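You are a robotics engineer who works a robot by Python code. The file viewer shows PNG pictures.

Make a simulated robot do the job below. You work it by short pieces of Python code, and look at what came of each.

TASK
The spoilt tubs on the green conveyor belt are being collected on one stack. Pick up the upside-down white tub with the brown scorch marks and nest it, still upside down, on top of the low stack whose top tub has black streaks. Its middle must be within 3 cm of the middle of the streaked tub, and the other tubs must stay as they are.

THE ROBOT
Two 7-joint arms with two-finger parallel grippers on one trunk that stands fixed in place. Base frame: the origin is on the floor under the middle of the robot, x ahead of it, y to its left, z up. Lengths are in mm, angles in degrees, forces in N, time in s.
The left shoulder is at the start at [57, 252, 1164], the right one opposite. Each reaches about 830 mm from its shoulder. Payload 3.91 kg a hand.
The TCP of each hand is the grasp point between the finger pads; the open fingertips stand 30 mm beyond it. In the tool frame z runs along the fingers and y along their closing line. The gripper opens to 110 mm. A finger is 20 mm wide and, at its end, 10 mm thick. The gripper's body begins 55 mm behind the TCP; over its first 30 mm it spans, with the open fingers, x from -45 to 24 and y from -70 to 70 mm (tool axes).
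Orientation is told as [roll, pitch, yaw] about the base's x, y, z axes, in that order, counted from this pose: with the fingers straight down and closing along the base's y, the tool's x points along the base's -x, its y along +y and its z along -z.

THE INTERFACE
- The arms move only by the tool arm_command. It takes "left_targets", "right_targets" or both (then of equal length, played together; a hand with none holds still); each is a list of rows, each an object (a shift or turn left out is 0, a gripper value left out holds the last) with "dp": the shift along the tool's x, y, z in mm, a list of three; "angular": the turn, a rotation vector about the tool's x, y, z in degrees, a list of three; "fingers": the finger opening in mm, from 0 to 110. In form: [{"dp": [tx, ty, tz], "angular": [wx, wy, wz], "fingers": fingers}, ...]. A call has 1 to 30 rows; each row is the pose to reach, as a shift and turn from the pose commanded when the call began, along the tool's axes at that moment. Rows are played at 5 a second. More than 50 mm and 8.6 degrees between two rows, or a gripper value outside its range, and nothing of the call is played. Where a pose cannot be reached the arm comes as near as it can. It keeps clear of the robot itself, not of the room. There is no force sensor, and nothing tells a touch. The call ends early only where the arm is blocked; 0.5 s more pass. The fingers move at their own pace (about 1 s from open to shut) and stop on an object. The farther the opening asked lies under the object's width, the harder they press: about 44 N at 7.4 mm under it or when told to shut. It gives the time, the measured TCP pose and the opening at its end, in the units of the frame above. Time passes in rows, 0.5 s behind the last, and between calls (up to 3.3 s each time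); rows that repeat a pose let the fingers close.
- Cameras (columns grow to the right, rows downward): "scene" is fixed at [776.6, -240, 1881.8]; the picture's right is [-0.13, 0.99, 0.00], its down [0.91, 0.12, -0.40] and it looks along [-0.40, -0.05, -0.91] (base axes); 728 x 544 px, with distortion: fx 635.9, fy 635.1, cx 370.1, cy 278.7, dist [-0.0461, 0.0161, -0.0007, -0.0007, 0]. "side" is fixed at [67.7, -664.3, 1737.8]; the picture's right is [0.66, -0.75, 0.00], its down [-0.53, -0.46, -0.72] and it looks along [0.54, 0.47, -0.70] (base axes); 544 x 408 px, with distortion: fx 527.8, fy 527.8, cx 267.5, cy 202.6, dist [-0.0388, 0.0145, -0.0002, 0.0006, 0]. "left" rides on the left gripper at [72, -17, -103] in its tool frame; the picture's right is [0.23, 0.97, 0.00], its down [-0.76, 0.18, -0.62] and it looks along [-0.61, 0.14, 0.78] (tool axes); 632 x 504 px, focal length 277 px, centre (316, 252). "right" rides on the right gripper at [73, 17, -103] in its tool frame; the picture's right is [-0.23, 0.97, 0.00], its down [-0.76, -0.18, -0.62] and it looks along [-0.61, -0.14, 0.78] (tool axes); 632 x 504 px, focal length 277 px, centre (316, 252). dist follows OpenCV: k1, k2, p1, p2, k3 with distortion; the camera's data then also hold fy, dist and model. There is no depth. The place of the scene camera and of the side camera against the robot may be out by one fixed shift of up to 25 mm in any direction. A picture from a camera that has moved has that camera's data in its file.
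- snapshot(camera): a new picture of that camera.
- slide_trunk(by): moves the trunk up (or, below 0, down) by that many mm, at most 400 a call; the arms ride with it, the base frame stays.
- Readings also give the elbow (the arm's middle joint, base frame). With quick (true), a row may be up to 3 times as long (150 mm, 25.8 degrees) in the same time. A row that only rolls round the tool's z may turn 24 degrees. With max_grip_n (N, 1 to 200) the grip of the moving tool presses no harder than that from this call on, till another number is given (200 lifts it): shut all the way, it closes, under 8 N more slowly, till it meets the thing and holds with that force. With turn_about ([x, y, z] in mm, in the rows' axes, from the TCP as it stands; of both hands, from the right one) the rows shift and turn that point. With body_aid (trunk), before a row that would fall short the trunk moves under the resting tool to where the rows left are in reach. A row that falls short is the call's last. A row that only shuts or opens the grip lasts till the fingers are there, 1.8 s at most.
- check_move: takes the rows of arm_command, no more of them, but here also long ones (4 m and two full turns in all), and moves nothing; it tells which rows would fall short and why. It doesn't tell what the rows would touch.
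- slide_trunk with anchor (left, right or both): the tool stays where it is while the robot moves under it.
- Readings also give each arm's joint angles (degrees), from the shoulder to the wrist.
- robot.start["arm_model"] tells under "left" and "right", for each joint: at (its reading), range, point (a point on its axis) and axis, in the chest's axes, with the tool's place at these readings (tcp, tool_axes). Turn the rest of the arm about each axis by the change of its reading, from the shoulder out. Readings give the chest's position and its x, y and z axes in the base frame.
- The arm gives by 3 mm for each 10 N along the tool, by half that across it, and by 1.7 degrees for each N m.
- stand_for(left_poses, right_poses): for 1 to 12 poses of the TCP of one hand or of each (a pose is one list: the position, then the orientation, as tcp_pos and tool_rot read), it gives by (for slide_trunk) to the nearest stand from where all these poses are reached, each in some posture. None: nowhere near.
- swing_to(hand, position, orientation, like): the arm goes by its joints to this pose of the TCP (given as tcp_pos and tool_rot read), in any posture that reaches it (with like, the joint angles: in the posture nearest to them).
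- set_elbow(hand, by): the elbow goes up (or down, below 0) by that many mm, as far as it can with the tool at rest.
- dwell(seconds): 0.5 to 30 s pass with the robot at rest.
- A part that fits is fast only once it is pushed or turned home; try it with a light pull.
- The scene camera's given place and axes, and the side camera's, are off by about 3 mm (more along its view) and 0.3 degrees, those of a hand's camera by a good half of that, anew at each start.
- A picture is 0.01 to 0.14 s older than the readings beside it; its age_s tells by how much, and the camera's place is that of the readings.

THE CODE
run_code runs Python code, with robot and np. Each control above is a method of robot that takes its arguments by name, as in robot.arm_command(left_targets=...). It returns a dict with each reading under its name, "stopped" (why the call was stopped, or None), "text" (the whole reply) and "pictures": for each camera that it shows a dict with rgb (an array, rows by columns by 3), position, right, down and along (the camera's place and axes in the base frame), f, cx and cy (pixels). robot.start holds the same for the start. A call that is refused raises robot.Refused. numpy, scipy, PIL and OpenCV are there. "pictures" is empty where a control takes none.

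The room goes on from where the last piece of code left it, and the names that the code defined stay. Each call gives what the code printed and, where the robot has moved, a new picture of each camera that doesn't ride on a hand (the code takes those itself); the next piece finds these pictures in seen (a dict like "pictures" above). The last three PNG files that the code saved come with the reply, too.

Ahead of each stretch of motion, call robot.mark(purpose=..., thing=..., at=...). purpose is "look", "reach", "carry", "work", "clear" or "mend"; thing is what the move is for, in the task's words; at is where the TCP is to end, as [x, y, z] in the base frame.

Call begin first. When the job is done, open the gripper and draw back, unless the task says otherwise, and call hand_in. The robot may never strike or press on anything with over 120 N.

Request:
begin()

```text
The code runs in /workdir/runs/start0.
time: 0.0
left_tcp_pos: [364.0, -29.3, 1273.8]
left_tool_rot: [0.0, 0.0, 0.1]
left_grip_width: 110.0
left_joint angles: [141.8, 4.1, -68.4, 84.7, -62.0, 113.4, -88.1]
left_elbow: [347.7, 249.1, 1328.6]
right_tcp_pos: [244.4, -357.8, 1286.2]
right_tool_rot: [0.0, 0.0, -0.1]
right_grip_width: 110.1
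right_joint angles: [38.7, 117.9, 34.1, 118.7, -37.9, 112.7, -134.8]
right_elbow: [40.7, -537.9, 1333.5]
trunk travel left (down, up): [-425.0, 89.0]
chest position: [40.0, -1.1, 1171.1]
chest axes: [[0.913, 0.0002, -0.4079], [-0.0002, 1.0, 0.0], [0.4079, 0.0001, 0.913]]
at 0 s; pictures: scene, side
```

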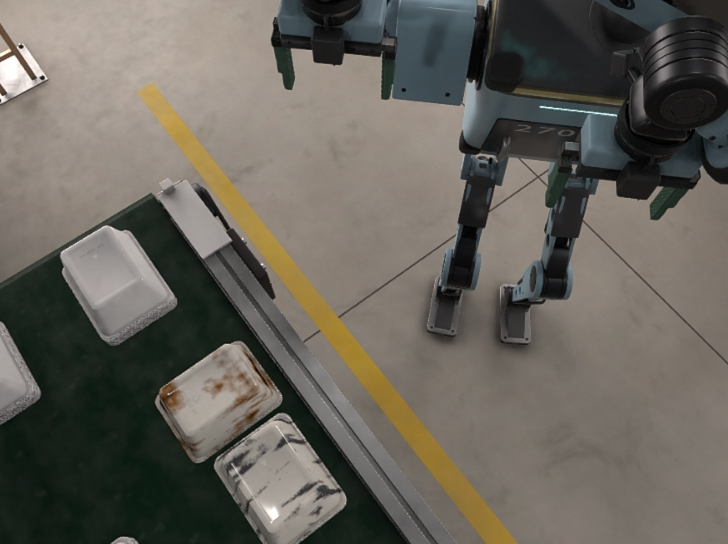

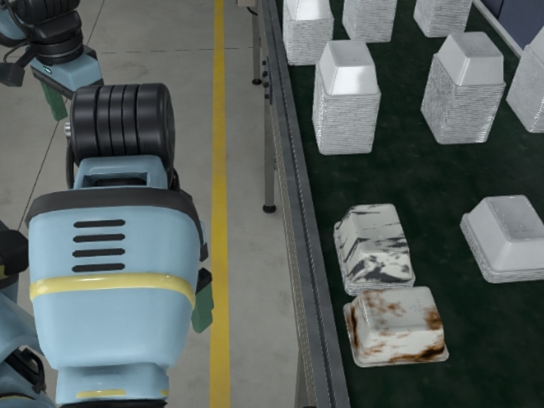

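```python
from PIL import Image
import cv2, json
print(robot.start.keys())
for k,v in robot.start['pictures'].items():
    print(k,{a:b for a,b in v.items() if a!='rgb'})
print(robot.start['arm_model'])
P=robot.start['pictures']
def crop(img,box,s,name):
    im=Image.fromarray(img).crop(box); im=im.resize((im.width*s,im.height*s),Image.BICUBIC); im.save(name)
crop(P['scene']['rgb'],(130,320,380,544),5,'a.png')
crop(P['side']['rgb'],(310,180,480,390),6,'b.png')
for c in ['left','right']:
    r=robot.snapshot(camera=c)
    print(r.keys())
    print({a:b for a,b in r['pictures'][c].items() if a!='rgb'})
    globals()['s_'+c]=r['pictures'][c]
Image.fromarray(np.hstack([s_left['rgb'],s_right['rgb']])).save('c.png')
```

```text
dict_keys(['stopped', 'text', 'time', 'left_tcp_pos', 'left_tool_rot', 'left_grip_width', 'left_joint angles', 'left_elbow', 'right_tcp_pos', 'right_tool_rot', 'right_grip_width', 'right_joint angles', 'right_elbow', 'trunk travel left (down, up)', 'chest position', 'chest axes', 'pictures', 'arm_model'])
scene {'position': array([ 776.6, -240. , 1881.8]), 'right': array([-0.1347,  0.9909,  0.    ]), 'down': array([ 0.9061,  0.1231, -0.4048]), 'along': array([-0.4011, -0.0545, -0.9144]), 'f': 635.9, 'cx': 370.1, 'cy': 278.7, 'fy': 635.1, 'dist': array([-0.0461,  0.0161, -0.0007, -0.0007,  0.    ]), 'model': 'radial', 'age_s': 0.021}
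right {'position': array([ 172.6, -339.3, 1389.4]), 'right': array([2.270e-01, 9.739e-01, 4.000e-04]), 'down': array([ 0.7614, -0.1778,  0.6233]), 'along': array([ 0.6072, -0.1411, -0.7819]), 'f': 276.6, 'cx': 316.0, 'cy': 252.0, 'age_s': 0.02}
left {'position': array([ 291.3,  -45.7, 1377.2]), 'right': array([-0.2281,  0.9737, -0.001 ]), 'down': array([0.7621, 0.1791, 0.6221]), 'along': array([ 0.6059,  0.1412, -0.783 ]), 'f': 276.6, 'cx': 316.0, 'cy': 252.0, 'age_s': 0.037}
side {'position': array([  67.7, -664.3, 1737.8]), 'right': array([ 0.6583, -0.7528,  0.    ]), 'down': array([-0.5255, -0.4595, -0.716 ]), 'along': array([ 0.539 ,  0.4714, -0.698 ]), 'f': 527.8, 'cx': 267.5, 'cy': 202.6, 'fy': 527.8, 'dist': array([-0.0388,  0.0145, -0.0002,  0.0006,  0.    ]), 'model': 'radial', 'age_s': 0.045}
{'left': {'at': [141.83, 4.15, -68.44, 84.74, -62.03, 113.4, -88.06], 'range': [[-66.0, 170.0], [-23.0, 147.0], [-147.0, 147.0], [2.0, 144.0], [-164.0, 164.0], [-115.0, 115.0], [-172.0, 172.0]], 'point': [[20.0, 182.0, 0.0], [20.0, 252.0, 0.0], [81.5, 259.2, 78.3], [217.7, 248.2, 269.4], [218.1, 162.8, 326.5], [178.5, -28.8, 399.7], [200.9, -28.8, 349.5]], 'axis': [[0.0, -1.0, 0.0], [-0.7862, 0.0, 0.618], [-0.6163, -0.0723, -0.7842], [0.7476, -0.3665, -0.5538], [0.1898, 0.9171, -0.3506], [0.9127, -0.0332, 0.4072], [-0.4075, 0.0004, 0.9132]], 'slides': [False, False, False, False, False, False, False], 'tcp': [255.9, -28.8, 226.2], 'tool_axes': [[-0.9132, -0.0006, -0.4075], [-0.0004, 1.0, -0.0006], [0.4075, -0.0004, -0.9132]]}, 'right': {'at': [38.67, 117.94, 34.11, 118.7, -37.9, 112.68, -134.81], 'range': [[-66.0, 170.0], [-23.0, 147.0], [-147.0, 147.0], [2.0, 144.0], [-164.0, 164.0], [-115.0, 115.0], [-172.0, 172.0]], 'point': [[20.0, -182.0, 0.0], [20.0, -252.0, 0.0], [-9.2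, -340.2, 36.5], [-67.3, -538.1, 148.9], [-27.3, -493.2, 232.2], [63.8, -356.5, 361.2], [86.2, -356.5, 311.0]], 'axis': [[0.0, -1.0, 0.0], [-0.7808, 0.0, -0.6248], [-0.2928, -0.8834, 0.3658], [-0.8949, 0.3879, 0.2207], [0.4361, 0.6547, 0.6174], [-0.6478, 0.7046, -0.2897], [0.4082, 0.0, -0.9129]], 'slides': [False, False, False, False, False, False, False], 'tcp': [141.4, -356.5, 187.8], 'tool_axes': [[-0.9129, -0.0002, -0.4082], [-0.0002, 1.0, 0.0], [0.4082, 0.0, -0.9129]]}}
dict_keys(['stopped', 'text', 'taken', 'pictures'])
{'position': array([ 291.3,  -45.7, 1377.2]), 'right': array([-0.2281,  0.9737, -0.001 ]), 'down': array([0.7621, 0.1791, 0.6221]), 'along': array([ 0.6059,  0.1412, -0.783 ]), 'f': 276.6, 'cx': 316.0, 'cy': 252.0, 'age_s': 0.037}
dict_keys(['stopped', 'text', 'taken', 'pictures'])
{'position': array([ 172.6, -339.3, 1389.4]), 'right': array([2.270e-01, 9.739e-01, 4.000e-04]), 'down': array([ 0.7614, -0.1778,  0.6233]), 'along': array([ 0.6072, -0.1411, -0.7819]), 'f': 276.6, 'cx': 316.0, 'cy': 252.0, 'age_s': 0.02}
at 0 s; pictures: a.png, b.png, c.png
```

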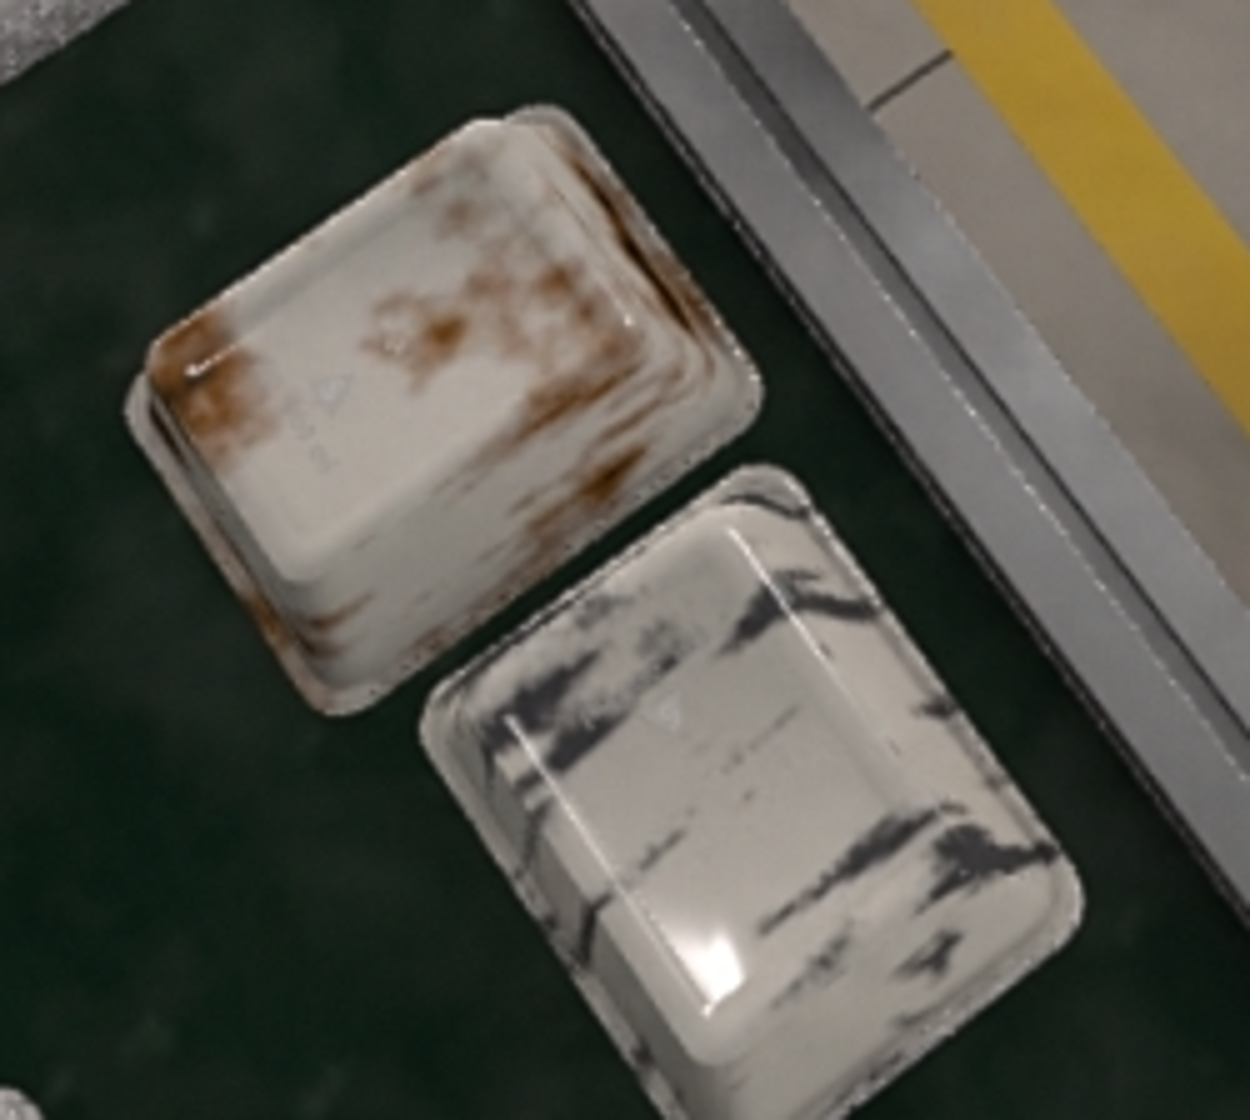

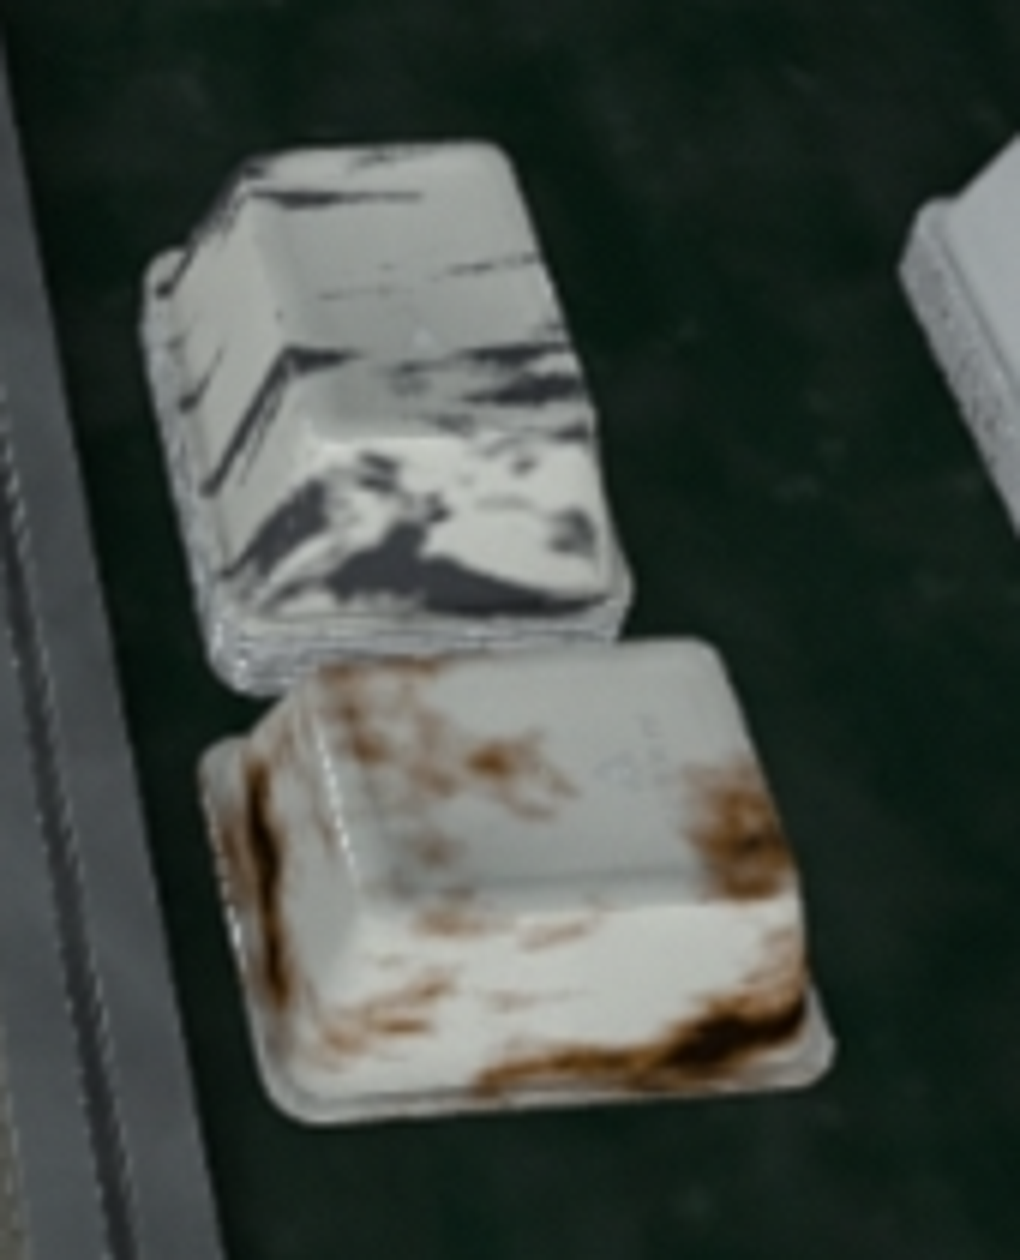

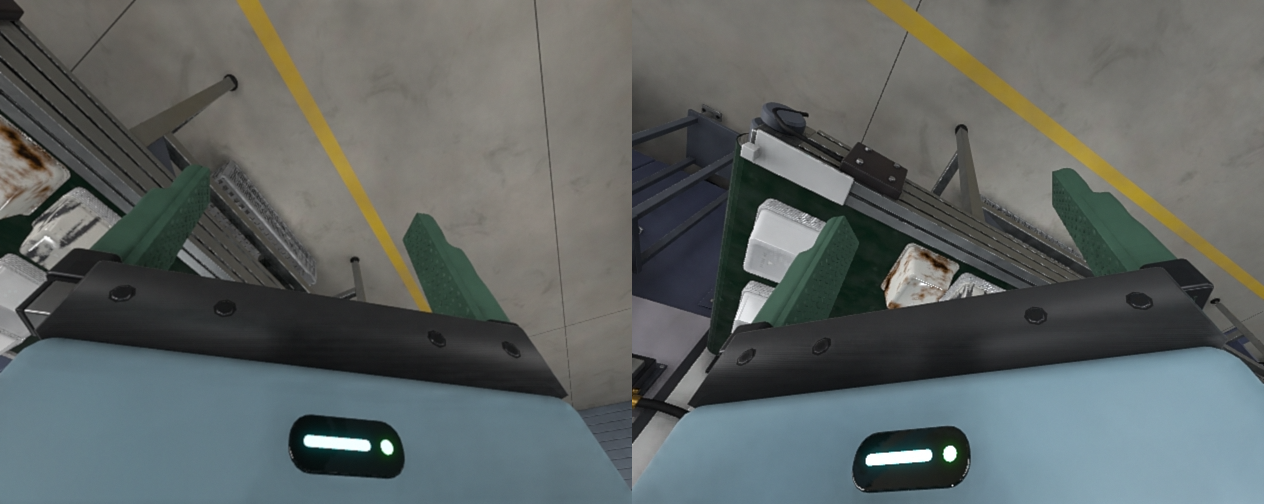

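```python
crop(s_left['rgb'],(0,100,140,300),6,'a.png')
crop(s_right['rgb'],(230,225,390,325),8,'b.png')
def ray(c,u,v):
    f=c['f']; fy=c.get('fy',f)
    if 'dist' in c:
        K=np.array([[f,0,c['cx']],[0,fy,c['cy']],[0,0,1]])
        x,y=cv2.undistortPoints(np.array([[[u,v]]],float),K,np.array(c['dist'],float))[0,0]
    else: x,y=(u-c['cx'])/f,(v-c['cy'])/fy
    d=x*c['right']+y*c['down']+c['along']
    return np.array(c['position'],float),d/np.linalg.norm(d)
def proj(c,X,shift=0):
    X=np.atleast_2d(X)-c['position']-shift
    z=X@c['along']; x=X@c['right']/z; y=X@c['down']/z
    if 'dist' in c:
        k1,k2,p1,p2,k3=c['dist']; r2=x*x+y*y; g=1+k1*r2+k2*r2*r2+k3*r2**3
        x,y=x*g+2*p1*x*y+p2*(r2+2*x*x), y*g+p1*(r2+2*y*y)+2*p2*x*y
    return np.c_[c['f']*x+c['cx'],c.get('fy',c['f'])*y+c['cy']]
def tri(obs):
    A=np.zeros((3,3));b=np.zeros(3);R=[ray(*o) for o in obs]
    for p,d in R:
        M=np.eye(3)-np.outer(d,d);A+=M;b+=M@p
    X=np.linalg.solve(A,b)
    return X.round(1),[round(float(np.linalg.norm(np.cross(X-p,d))),1) for p,d in R]
def onz(c,u,v,z):
    p,d=ray(c,u,v); return p+d*(z-p[2])/d[2]
sc=P['scene'];sd=P['side']
S=lambda x,y:(sc,130+(x+.5)/5-.5,320+(y+.5)/5-.5)
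D=lambda x,y:(sd,310+(x+.5)/6-.5,180+(y+.5)/6-.5)
print('spot',tri([S(445,332),D(490,762)]))
print('recycle',tri([S(333,392),D(622,770)]))
print('recycle2',tri([S(662,710),D(422,338)]))
print('rim',tri([S(128,410),D(828,1070)]))
print('rim',tri([S(550,105),D(295,1118)]))
print('rim',tri([S(762,400),D(205,755)]))
```

```text
spot (array([ 584.6, -484.1, 1000.7]), [1.8, 1.8])
recycle (array([ 606.1, -512.5, 1000.3]), [2.7, 2.7])
recycle2 (array([ 681.6, -395.8, 1031.2]), [0.8, 0.8])
rim (array([ 606.5, -594.3,  930.6]), [2.5, 2.5])
rim (array([ 494.6, -488.2,  932.1]), [3.5, 3.5])
rim (array([ 577. , -401.9,  934.4]), [1.0, 1.0])
at 0 s; pictures: a.png, b.png
```

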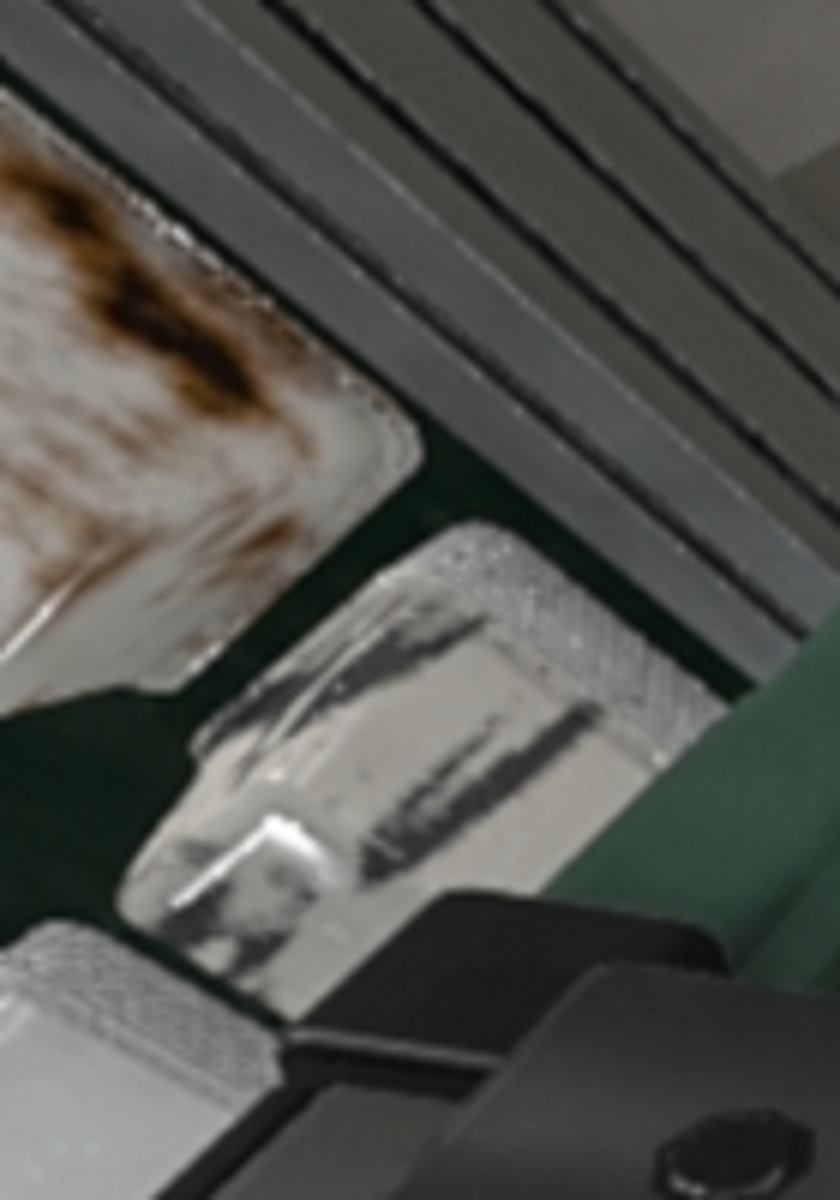

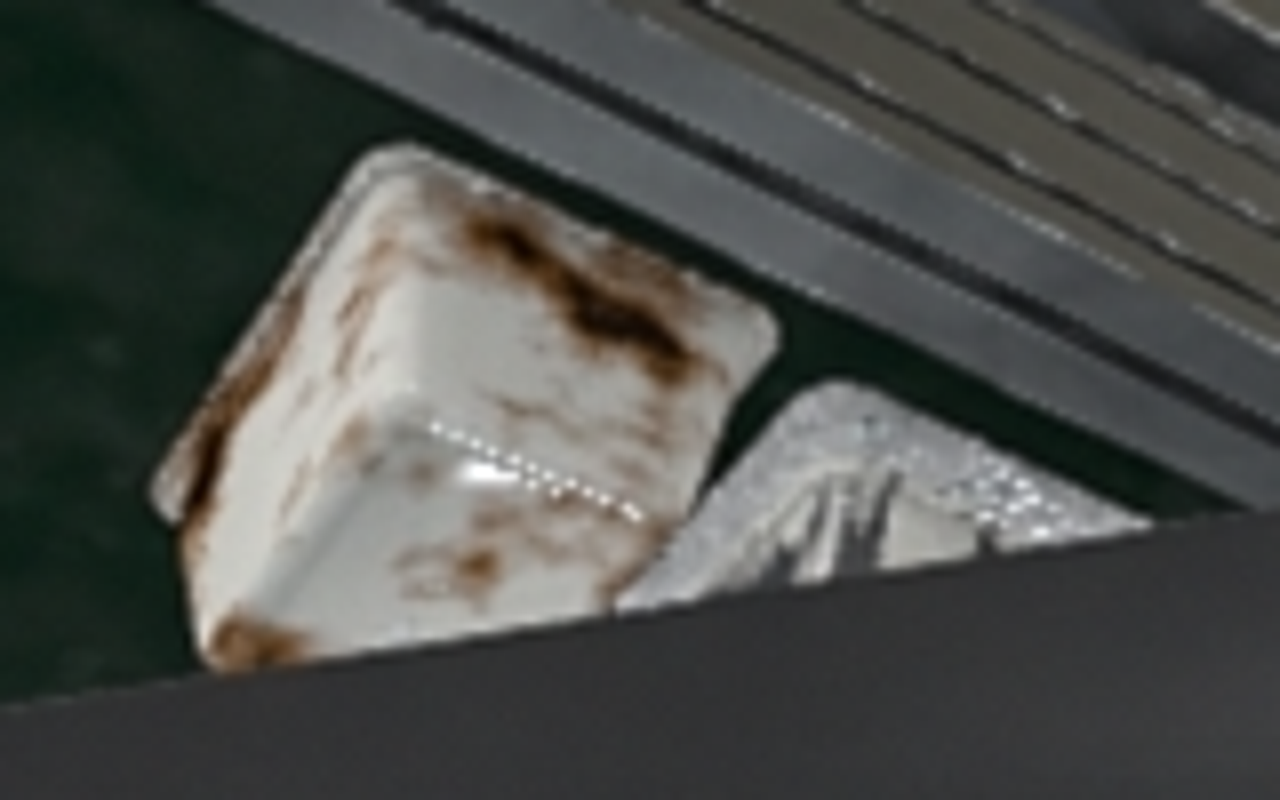

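```python
from scipy.optimize import least_squares
from scipy.spatial import ConvexHull
from scipy.ndimage import map_coordinates, gaussian_filter
def rr(a,b,r,z,n=6):
    pts=[]
    for k,(sx,sy) in enumerate([(1,1),(-1,1),(-1,-1),(1,-1)]):
        for t in np.linspace(0,np.pi/2,n)+k*np.pi/2:
            pts.append([sx*(a/2-r)+r*np.cos(t),sy*(b/2-r)+r*np.sin(t),z])
    return np.array(pts)
def place(X,x,y,z,yaw):
    c,s=np.cos(np.radians(yaw)),np.sin(np.radians(yaw))
    return X@np.array([[c,s,0],[-s,c,0],[0,0,1]])+[x,y,z]
def parts(g,low=0):
    a,b,r,a1,b1,a2,b2,h,r2,t=g
    rim=np.vstack([rr(a,b,r,-low),rr(a,b,r,t)])
    e=5.
    body=np.vstack([rr(a1,b1,r2,t),rr(a2,b2,r2,h-e),rr(a2-.8*e,b2-.8*e,r2-.4*e,h-.3*e),rr(a2-2.2*e,b2-2.2*e,max(r2-e,1),h)])
    return rim,body
def hull(p):
    return p[ConvexHull(p).vertices]
def sdist(poly,q):
    A=poly;B=np.roll(poly,-1,0);E=B-A
    d=q[:,None]-A[None]
    t=np.clip((d*E).sum(2)/(E*E).sum(1),0,1)
    dist=np.linalg.norm(d-t[...,None]*E,axis=2).min(1)
    cr=E[None,:,0]*d[...,1]-E[None,:,1]*d[...,0]
    return np.where((cr>=0).all(1),-dist,dist)
def sil(c,g,pose,low,shift):
    return [hull(proj(c,place(X,*pose),shift)) for X in parts(g,low)]
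def draw(c,polys,box,s,pts=None):
    im=Image.fromarray(c['rgb']).crop(box); im=np.array(im.resize((im.width*s,im.height*s),Image.BICUBIC))
    T=lambda p:((p-np.array(box[:2])+.5)*s-.5)
    for p in polys: cv2.polylines(im,[np.round(T(p)*16).astype(np.int32)],True,(255,0,255),1,cv2.LINE_AA,4)
    if pts is not None:
        for p in T(pts): cv2.circle(im,(int(p[0]),int(p[1])),2,(0,255,255),-1)
    return im
def edgepts(c,box,thr=55,s=4):
    im=Image.fromarray(c['rgb']).crop(box); im=np.array(im.resize((im.width*s,im.height*s),Image.BICUBIC)).astype(float)
    R=im[...,0]
    m=(R>thr).astype(np.uint8)
    cs,_=cv2.findContours(m,cv2.RETR_LIST,cv2.CHAIN_APPROX_NONE)
    pts=np.vstack([k[::s*2,0] for k in cs if len(k)>60]).astype(float)
    Rs=gaussian_filter(R,s*.8); gy,gx=np.gradient(Rs)
    out=[]
    for x,y in pts:
        n=-np.array([gx[int(y),int(x)],gy[int(y),int(x)]]); n/=np.linalg.norm(n)+1e-9
        ts=np.arange(-3*s,3*s+1)
        xs,ys=x+ts*n[0],y+ts*n[1]
        if xs.min()<0 or ys.min()<0 or xs.max()>R.shape[1]-1 or ys.max()>R.shape[0]-1: continue
        pr=np.array([map_coordinates(im[...,k],[ys,xs],order=1) for k in range(3)]).T
        o=pr[int(4.5*s):int(5.3*s)].mean(0)
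        if not(o[1]>o[0]+2 and o[0]<42 and o[1]>=o[2]): continue
        ins=pr[int(1.0*s):int(2*s),0].mean()
        if ins<75: continue
        mid=(ins+o[0])/2
        k=np.where((pr[:-1,0]>=mid)&(pr[1:,0]<mid))[0]
        if not len(k): continue
        k=k[-1]; t=ts[k]+(pr[k,0]-mid)/(pr[k,0]-pr[k+1,0])
        out.append([(x+t*n[0]+.5)/s-.5+box[0],(y+t*n[1]+.5)/s-.5+box[1]])
    return np.array(out)
cams={'scene':(sc,(130,320,380,544)),'side':(sd,(310,180,480,390)),'left':(s_left,(0,100,140,300)),'right':(s_right,(230,225,390,325))}
E={k:edgepts(c,b) for k,(c,b) in cams.items()}
ims=[draw(c,[],b,4,E[k]) for k,(c,b) in cams.items()]
Image.fromarray(ims[0]).save('a.png');Image.fromarray(ims[1]).save('b.png')
Image.fromarray(np.hstack([ims[2],np.pad(ims[3],((0,400),(0,0),(0,0)))])).save('c.png')
Lc=lambda x,y:(s_left,0+(x+.5)/6-.5,100+(y+.5)/6-.5)
Rc=lambda x,y:(s_right,230+(x+.5)/8-.5,225+(y+.5)/8-.5)
print(tri([Lc(420,450),Rc(778,335)]))
print(tri([Lc(235,385),Rc(675,362)]))
print(tri([S(445,332),Rc(480,568)]),tri([D(490,762),Rc(480,568)]))
```

```text
(array([ 569.4, -407. ,  933.7]), [1.6, 1.6])
(array([ 548.5, -430.7,  957.8]), [3.9, 3.9])
(array([ 581.5, -488.1,  992.4]), [3.2, 3.2]) (array([ 580.8, -487.9,  999.9]), [4.8, 4.8])
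at 0 s; pictures: a.png, b.png, c.png
```

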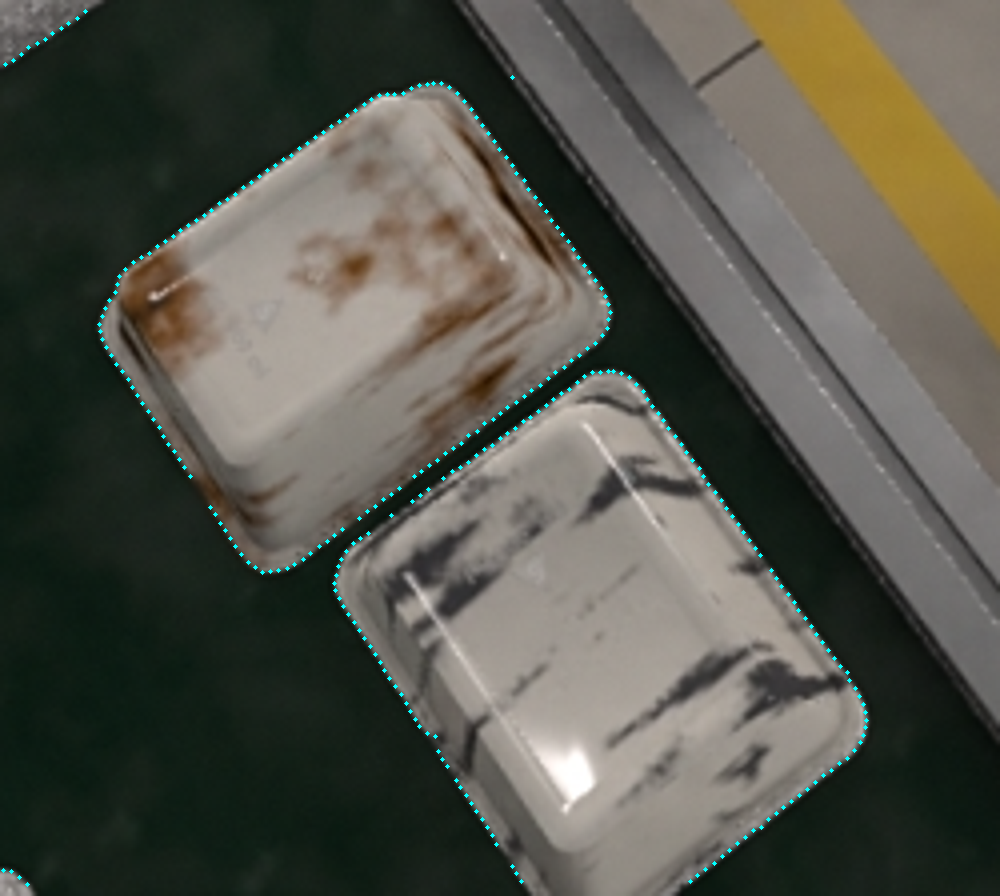

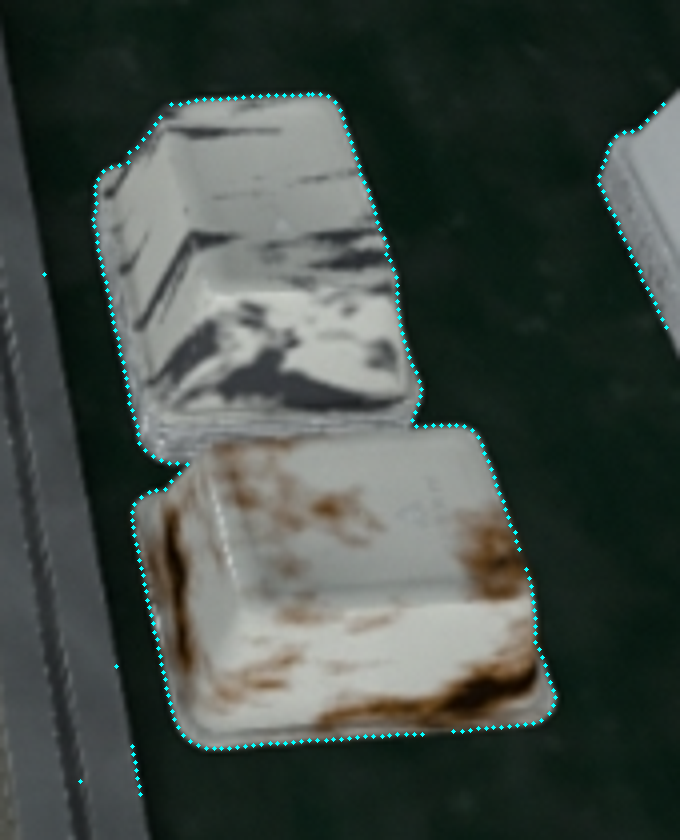

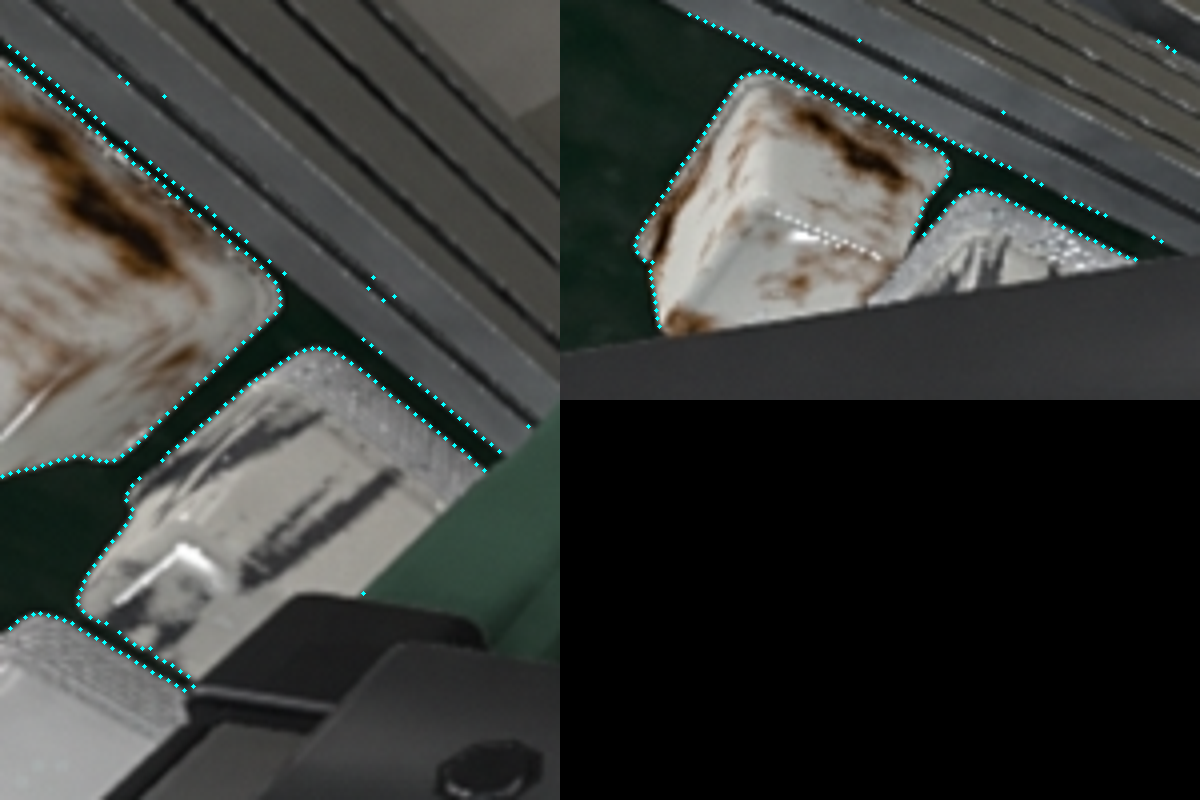

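```python
def unpack(p):
    g=p[:10]; A=[p[10],p[11],p[12],p[13]]; dz=p[17]; B=[p[14],p[15],p[12]+dz,p[16]]
    sh={'scene':p[18:21]+p[21:24],'side':p[18:21]+p[24:27],'left':p[27:30],'right':p[30:33]}
    return g,A,B,dz,sh
def polys(p,k):
    g,A,B,dz,sh=unpack(p); c=cams[k][0]
    return sil(c,g,A,0,sh[k])+sil(c,g,B,dz,sh[k])
def dists(p,k,q):
    return np.min([sdist(po,q) for po in polys(p,k)],0)
p0=np.array([165,128,14,148,111,120,80,70,12,3, 590,-498,928,-45, 700,-375,45,30]+[0]*15,float)
sel={k:E[k] for k in E}
def res(p):
    r=[dists(p,k,sel[k]) for k in cams]
    return np.concatenate(r+[p[18:21]/15,p[21:27]/2.5,p[27:33]/2,[(p[9]-3)/1,(p[8]-12)/4]])
# gross outliers
sel['scene']=E['scene'][(E['scene'][:,0]>153)&(E['scene'][:,1]>339)&~((E['scene'][:,0]>255)&(E['scene'][:,1]<345))]
sel['side']=E['side'][(E['side'][:,0]<455)&(E['side'][:,0]>325)&~((E['side'][:,0]<347)&(E['side'][:,1]>340)&(E['side'][:,0]<344+ (E['side'][:,1]-340)*.1))]
sv=dict(sel)
sel['left']=E['left'][:1];sel['right']=E['right'][:1]
def res0(p):
    r=[dists(p,k,sel[k]) for k in ['scene','side']]
    return np.concatenate(r+[p[18:21],p[21:27]/2.5,p[27:33]/2,[(p[9]-3)/1,(p[8]-12)/4]])
p=least_squares(res0,p0,loss='soft_l1',f_scale=1,max_nfev=60).x
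print(p.round(1))
for k in ['left','right']:
    print(k,dists(p,k,E[k]).round(0)[::4])
Image.fromarray(draw(sc,polys(p,'scene'),cams['scene'][1],4)).save('a.png')
Image.fromarray(draw(sd,polys(p,'side'),cams['side'][1],4)).save('b.png')
Image.fromarray(np.hstack([draw(s_left,polys(p,'left'),cams['left'][1],4),np.pad(draw(s_right,polys(p,'right'),cams['right'][1],4),((0,400),(0,0),(0,0)))])).save('c.png')
```

```text
[ 1.614e+02  1.271e+02  1.460e+01  1.529e+02  1.128e+02  1.228e+02
  8.830e+01  6.960e+01  1.100e+01  2.700e+00  5.885e+02 -4.989e+02
  9.334e+02 -4.440e+01  6.962e+02 -3.811e+02  4.510e+01  2.780e+01
  0.000e+00  0.000e+00 -0.000e+00  3.000e-01 -1.400e+00  4.500e+00
 -3.000e-01  1.400e+00 -4.500e+00  0.000e+00  0.000e+00  0.000e+00
  0.000e+00  0.000e+00  0.000e+00]
left [-7. -7. -6. -5. -6. -6. -7. -7. -7. -1.  3.  3.  4.  4.  3.  3.  3.  3.
  3.  7.  6.  6.  6.  6.  6.  6. 10.  9.  9.  3.  3.  3.  3.  4.  6.  4.
  2.  2.  1.  1.  2.  3.  6.  6.  0. -5. -5. -5. -2. -1. -1.  4. 12. 19.
 24. 18.]
right [ 3.  4.  4.  4.  4.  4.  2.  3.  3.  1.  1.  1.  1.  1.  3.  2. -3. -4.
 -0.  1.  1.  1.  1.  1. 18. 53. 18. 11.  6.  5.  5.  5.  5.  4.  5.  9.
  8.  8.  8.]
at 0 s; pictures: a.png, b.png, c.png
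```

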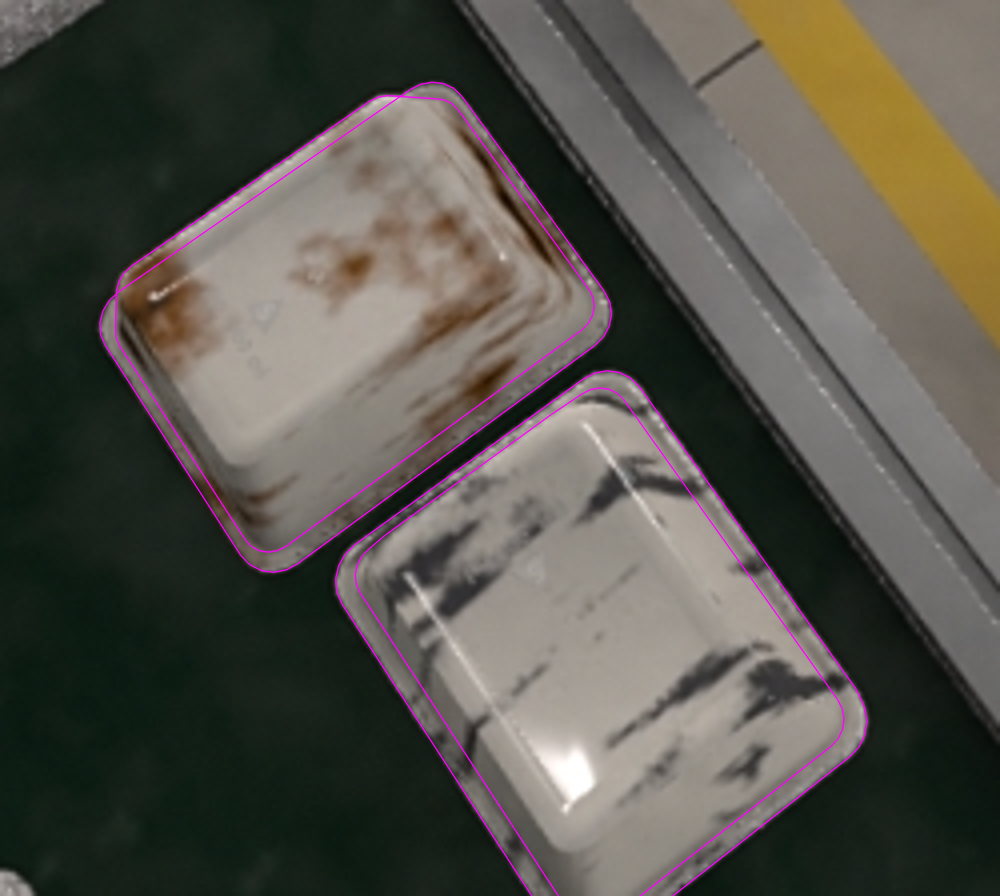

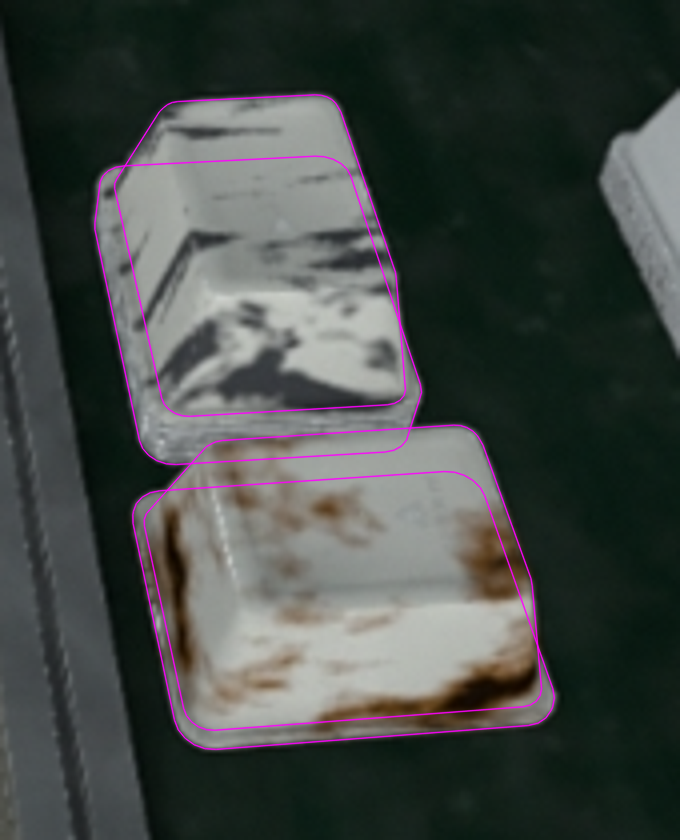

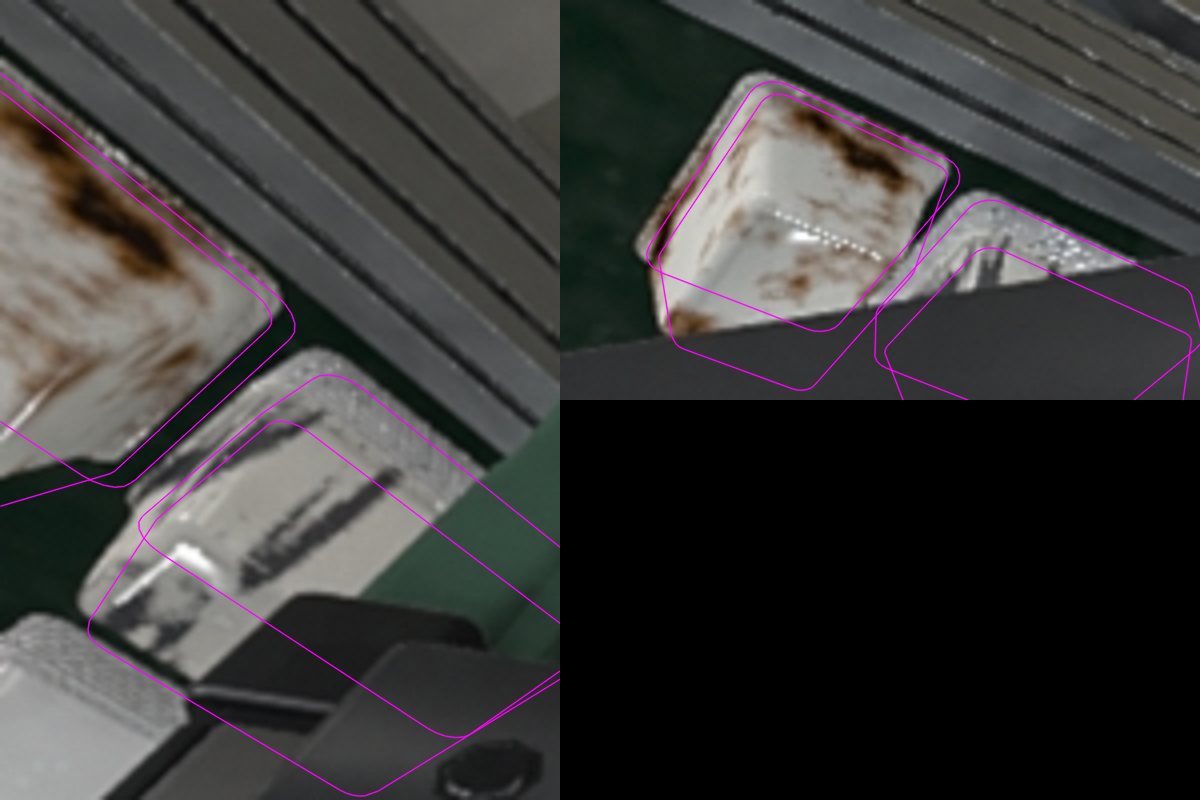

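```python
np.set_printoptions(suppress=True,linewidth=150)
pp=p.copy()
# find the common shift first by hand-picked corners
sel['left']=E['left'];sel['right']=E['right']
def move(p,d):
    q=p.copy(); q[10:13]+=d; q[14:16]+=d[:2]; q[18:21]+=d; return q
best=[]
for dx in range(-24,25,4):
  for dy in range(-24,25,4):
    for dz in range(-24,25,4):
        q=move(pp,np.array([dx,dy,dz],float))
        best.append((sum(np.minimum(np.abs(dists(q,k,E[k][::2])),1.5).sum() for k in ['left','right']),dx,dy,dz))
best.sort();print(best[:5])
q=move(pp,np.array(best[0][1:],float))
for it in range(3):
    for k in cams: sel[k]=E[k][np.abs(dists(q,k,E[k]))<(1.8 if it==0 else 1.2)]
    q=least_squares(res,q,loss='soft_l1',f_scale=1,max_nfev=40).x
print(q.round(1),{k:(len(sel[k]),dists(q,k,sel[k]).std().round(2)) for k in cams})
p=q
Image.fromarray(np.hstack([draw(s_left,polys(p,'left'),cams['left'][1],4),np.pad(draw(s_right,polys(p,'right'),cams['right'][1],4),((0,400),(0,0),(0,0)))])).save('c.png')
```

```text
[(np.float64(167.16337457995445), -4, -12, -12), (np.float64(190.35517561306816), -8, -4, 0), (np.float64(192.4163809186641), -20, 8, 12), (np.float64(194.77912010829937), 0, -16, -16), (np.float64(194.8476958295235), 0, -8, -12)]
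[ 161.4  127.2   14.8  149.8  116.6  123.1   88.9   68.4   11.2    2.4  582.3 -505.2  928.3  -44.4  689.8 -387.6   45.    27.3   -5.7   -6.    -5.9
   -0.5   -1.8    4.3    0.4    1.5   -6.     1.1    1.2    2.1   -1.    -1.    -1.9] {'scene': (289, np.float64(0.15)), 'side': (232, np.float64(0.24)), 'left': (146, np.float64(0.22)), 'right': (96, np.float64(0.17))}
at 0 s; pictures: c.png
```

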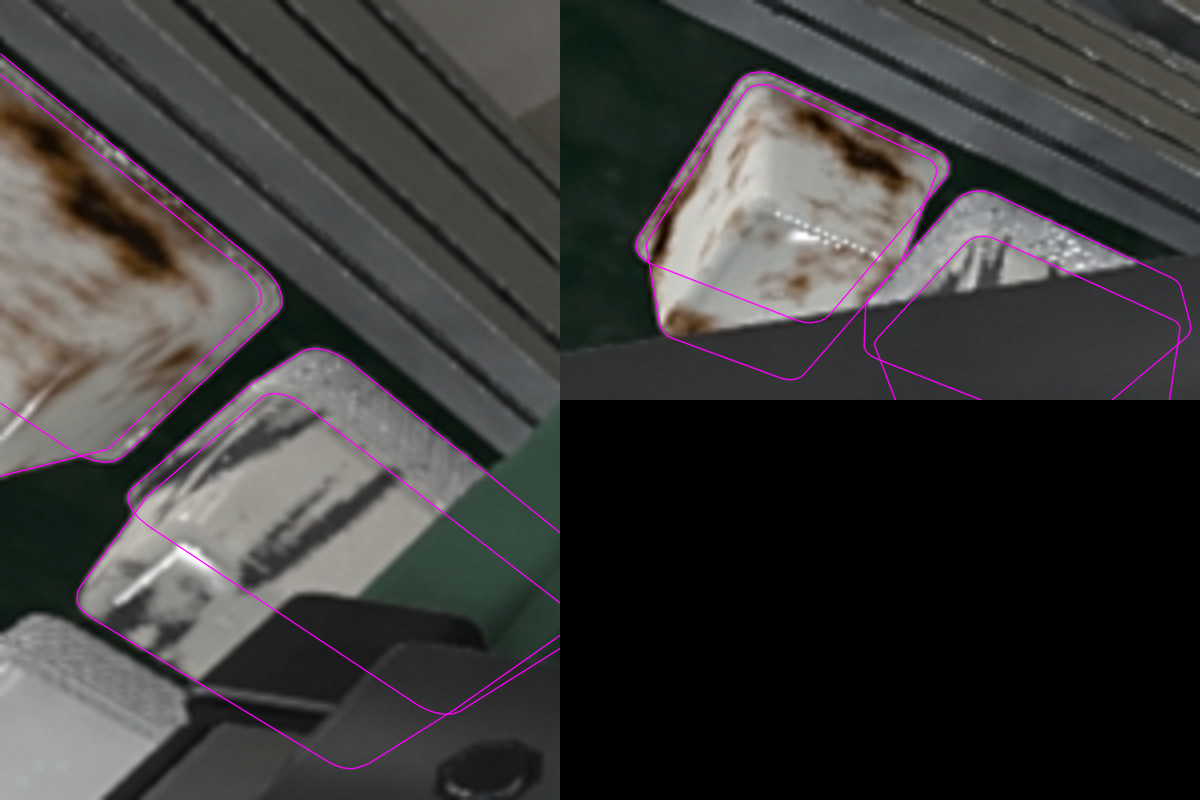

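```python
from scipy.spatial.transform import Rotation as Rot
R0=np.diag([-1.,1,-1])
def RM(rpy): return Rot.from_euler('xyz',rpy,degrees=True).as_matrix()@R0
cmd=[np.array(robot.start['right_tcp_pos'],float),np.array(robot.start['right_tool_rot'],float)]
def rows(way,frm=None,fingers=None):
    p0,r0=frm or cmd; Rs=RM(r0); out=[]
    for i,(pos,rpy) in enumerate(way):
        d={'dp':(Rs.T@(np.array(pos)-p0)).tolist(),'angular':Rot.from_matrix(Rs.T@RM(rpy)).as_rotvec(degrees=True).tolist()}
        if fingers is not None: d['fingers']=float(fingers[i] if hasattr(fingers,'__len__') else fingers)
        out.append(d)
    return out
def steps(way):
    w=[tuple(cmd)]+list(way)
    return [(round(float(np.linalg.norm(np.array(b[0])-a[0])),1),round(float(np.degrees(Rot.from_matrix(RM(a[1]).T@RM(b[1])).magnitude())),1)) for a,b in zip(w,w[1:])]
def go(way,fingers=None,**kw):
    r=robot.arm_command(right_targets=rows(way,fingers=fingers),**kw)
    cmd[0]=np.array(way[-1][0],float);cmd[1]=np.array(way[-1][1],float)
    print(r['text']); return r
key=[([582,-505,1065],[0,0,-44.4]),([582,-505,1000],[0,0,-44.4]),([582,-505,1125],[0,0,-44.4]),([636,-446,1130],[0,0,0]),([690,-388,1120],[0,0,45]),([690,-388,1030],[0,0,45]),([690,-388,1150],[0,0,45])]
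print(robot.check_move(right_targets=rows(key))['text'])
for nm,uv,z in [('tall stack base',(345,153),928),('side stack',(490,282),928),('tall2',(455,144),928)]:
    print(nm,onz(sd,*uv,z).round(0))
```

```text
right hand would fall short: row 4, 5, 6, 7 (row 4: joint 7 at its end (1 is at the shoulder); short by 12.0 mm and 7.0 degrees; no clear posture reaches the last pose from here; it does with the tool turned by [-21.0, -21.0, 0.0] degrees about the base axes; with body_aid the robot looks for a place from which the rows are in reach)
tall stack base [ 948. -146.  928.]
side stack [ 809. -582.  928.]
tall2 [1158. -332.  928.]
at 0 s; pictures: scene, side
```

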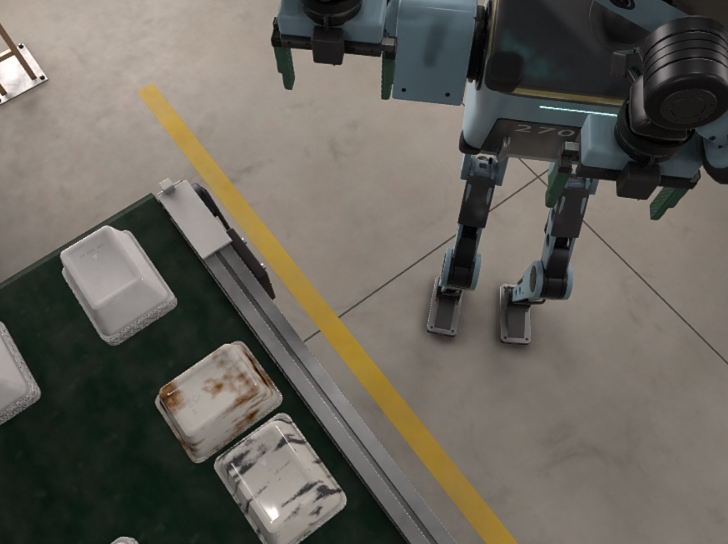

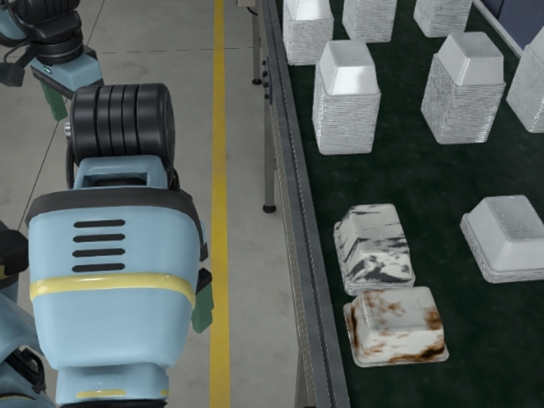

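```python
key=[([582,-505,1065],[0,0,-44.4]),([582,-505,1000],[0,0,-44.4]),([582,-505,1125],[0,0,-44.4]),([636,-446,1125],[0,0,-90]),([690,-388,1120],[0,0,-135]),([690,-388,1030],[0,0,-135]),([690,-388,1120],[0,0,-135])]
print(robot.check_move(right_targets=rows(key))['text'])
print(robot.stand_for(right_poses=[list(a)+list(b) for a,b in key])['text'])
key2=[(a,[0,0,b[2] if i<3 else (0 if i==3 else 45)]) for i,(a,b) in enumerate(key)]
print(robot.stand_for(right_poses=[list(a)+list(b) for a,b in key2])['text'])
am=robot.start['arm_model']['right']
Cp=np.array(robot.start['chest position']);Ca=np.array(robot.start['chest axes']).T
def fk(q,Cp=Cp,Ca=Ca):
    Rm=np.eye(3);t=np.zeros(3);pts=[]
    for i in range(7):
        a=np.array(am['axis'][i]);pt=np.array(am['point'][i])
        pts.append(Cp+Ca@(Rm@pt+t))
        Ri=Rot.from_rotvec(a/np.linalg.norm(a)*np.radians(q[i]-am['at'][i])).as_matrix()
        t=Rm@(pt-Ri@pt)+t;Rm=Rm@Ri
    return Cp+Ca@(Rm@np.array(am['tcp'])+t),Ca@Rm@np.array(am['tool_axes']).T,np.array(pts)
print(fk(am['at']))
lo,hi=np.array(am['range']).T
def ik(pos,rpy,q0,**k):
    f=lambda q:np.r_[fk(q,**k)[0]-pos,5*Rot.from_matrix(fk(q,**k)[1].T@RM(rpy)).as_rotvec(degrees=True),.02*(q-q0)]
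    s=least_squares(f,np.clip(q0,lo+.01,hi-.01),bounds=(lo,hi)); return s.x,np.linalg.norm(s.fun[:6])
q=np.array(am['at'])
for a,b in key:
    q,e=ik(np.array(a),b,q); print(a,b,q.round(0),round(e,1),fk(q)[2][3].round(0))
```

```text
right hand would fall short: row 5, 6, 7 (row 5: joint 2 at its end (1 is at the shoulder); short by 72.0 mm and 41.0 degrees; no clear posture reaches the last pose from here; it does with the tool turned by [0.0, -30.0, 0.0] degrees about the base axes; with body_aid the robot looks for a place from which the rows are in reach)
by: None
by: None
(array([ 245.77312, -357.55294, 1284.88434]), array([[-0.99998244, -0.0003826 ,  0.00031469],
       [-0.0004234 ,  0.99999996, -0.00000965],
       [-0.00031469,  0.00008158, -0.99998248]]), array([[  58.2964 , -183.096  , 1162.942  ],
       [  58.3104 , -253.096  , 1162.942  ],
       [  46.55679, -341.29819, 1208.17718],
       [  39.39903, -539.19857, 1334.49737],
       [ 109.88812, -494.28224, 1394.23427],
       [ 245.65418, -357.55112, 1474.85158],
       [ 245.6288 , -357.55166, 1419.88202]]))
[582, -505, 1065] [0, 0, -44.4] [ -29.  138.   28.   58.  -48.   78. -139.] 0.0 [ 279. -465. 1297.]
[582, -505, 1000] [0, 0, -44.4] [ -34.  137.   27.   61.  -49.   71. -138.] 0.0 [ 287. -471. 1273.]
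[582, -505, 1125] [0, 0, -44.4] [ -25.  140.   29.   52.  -47.   86. -141.] 0.0 [ 278. -454. 1315.]
[636, -446, 1125] [0, 0, -90] [-42. 147.  60.  36. -65.  97. -91.] 0.1 [ 333. -412. 1267.]
[690, -388, 1120] [0, 0, -135] [-53. 147.  90.  42. -88.  99. -36.] 37.9 [ 346. -409. 1231.]
[690, -388, 1030] [0, 0, -135] [-61. 147.  90.  42. -89.  92. -36.] 25.8 [ 353. -409. 1190.]
[690, -388, 1120] [0, 0, -135] [-53. 147.  90.  42. -88.  99. -36.] 37.9 [ 346. -409. 1231.]
at 0 s; pictures: scene, side
```

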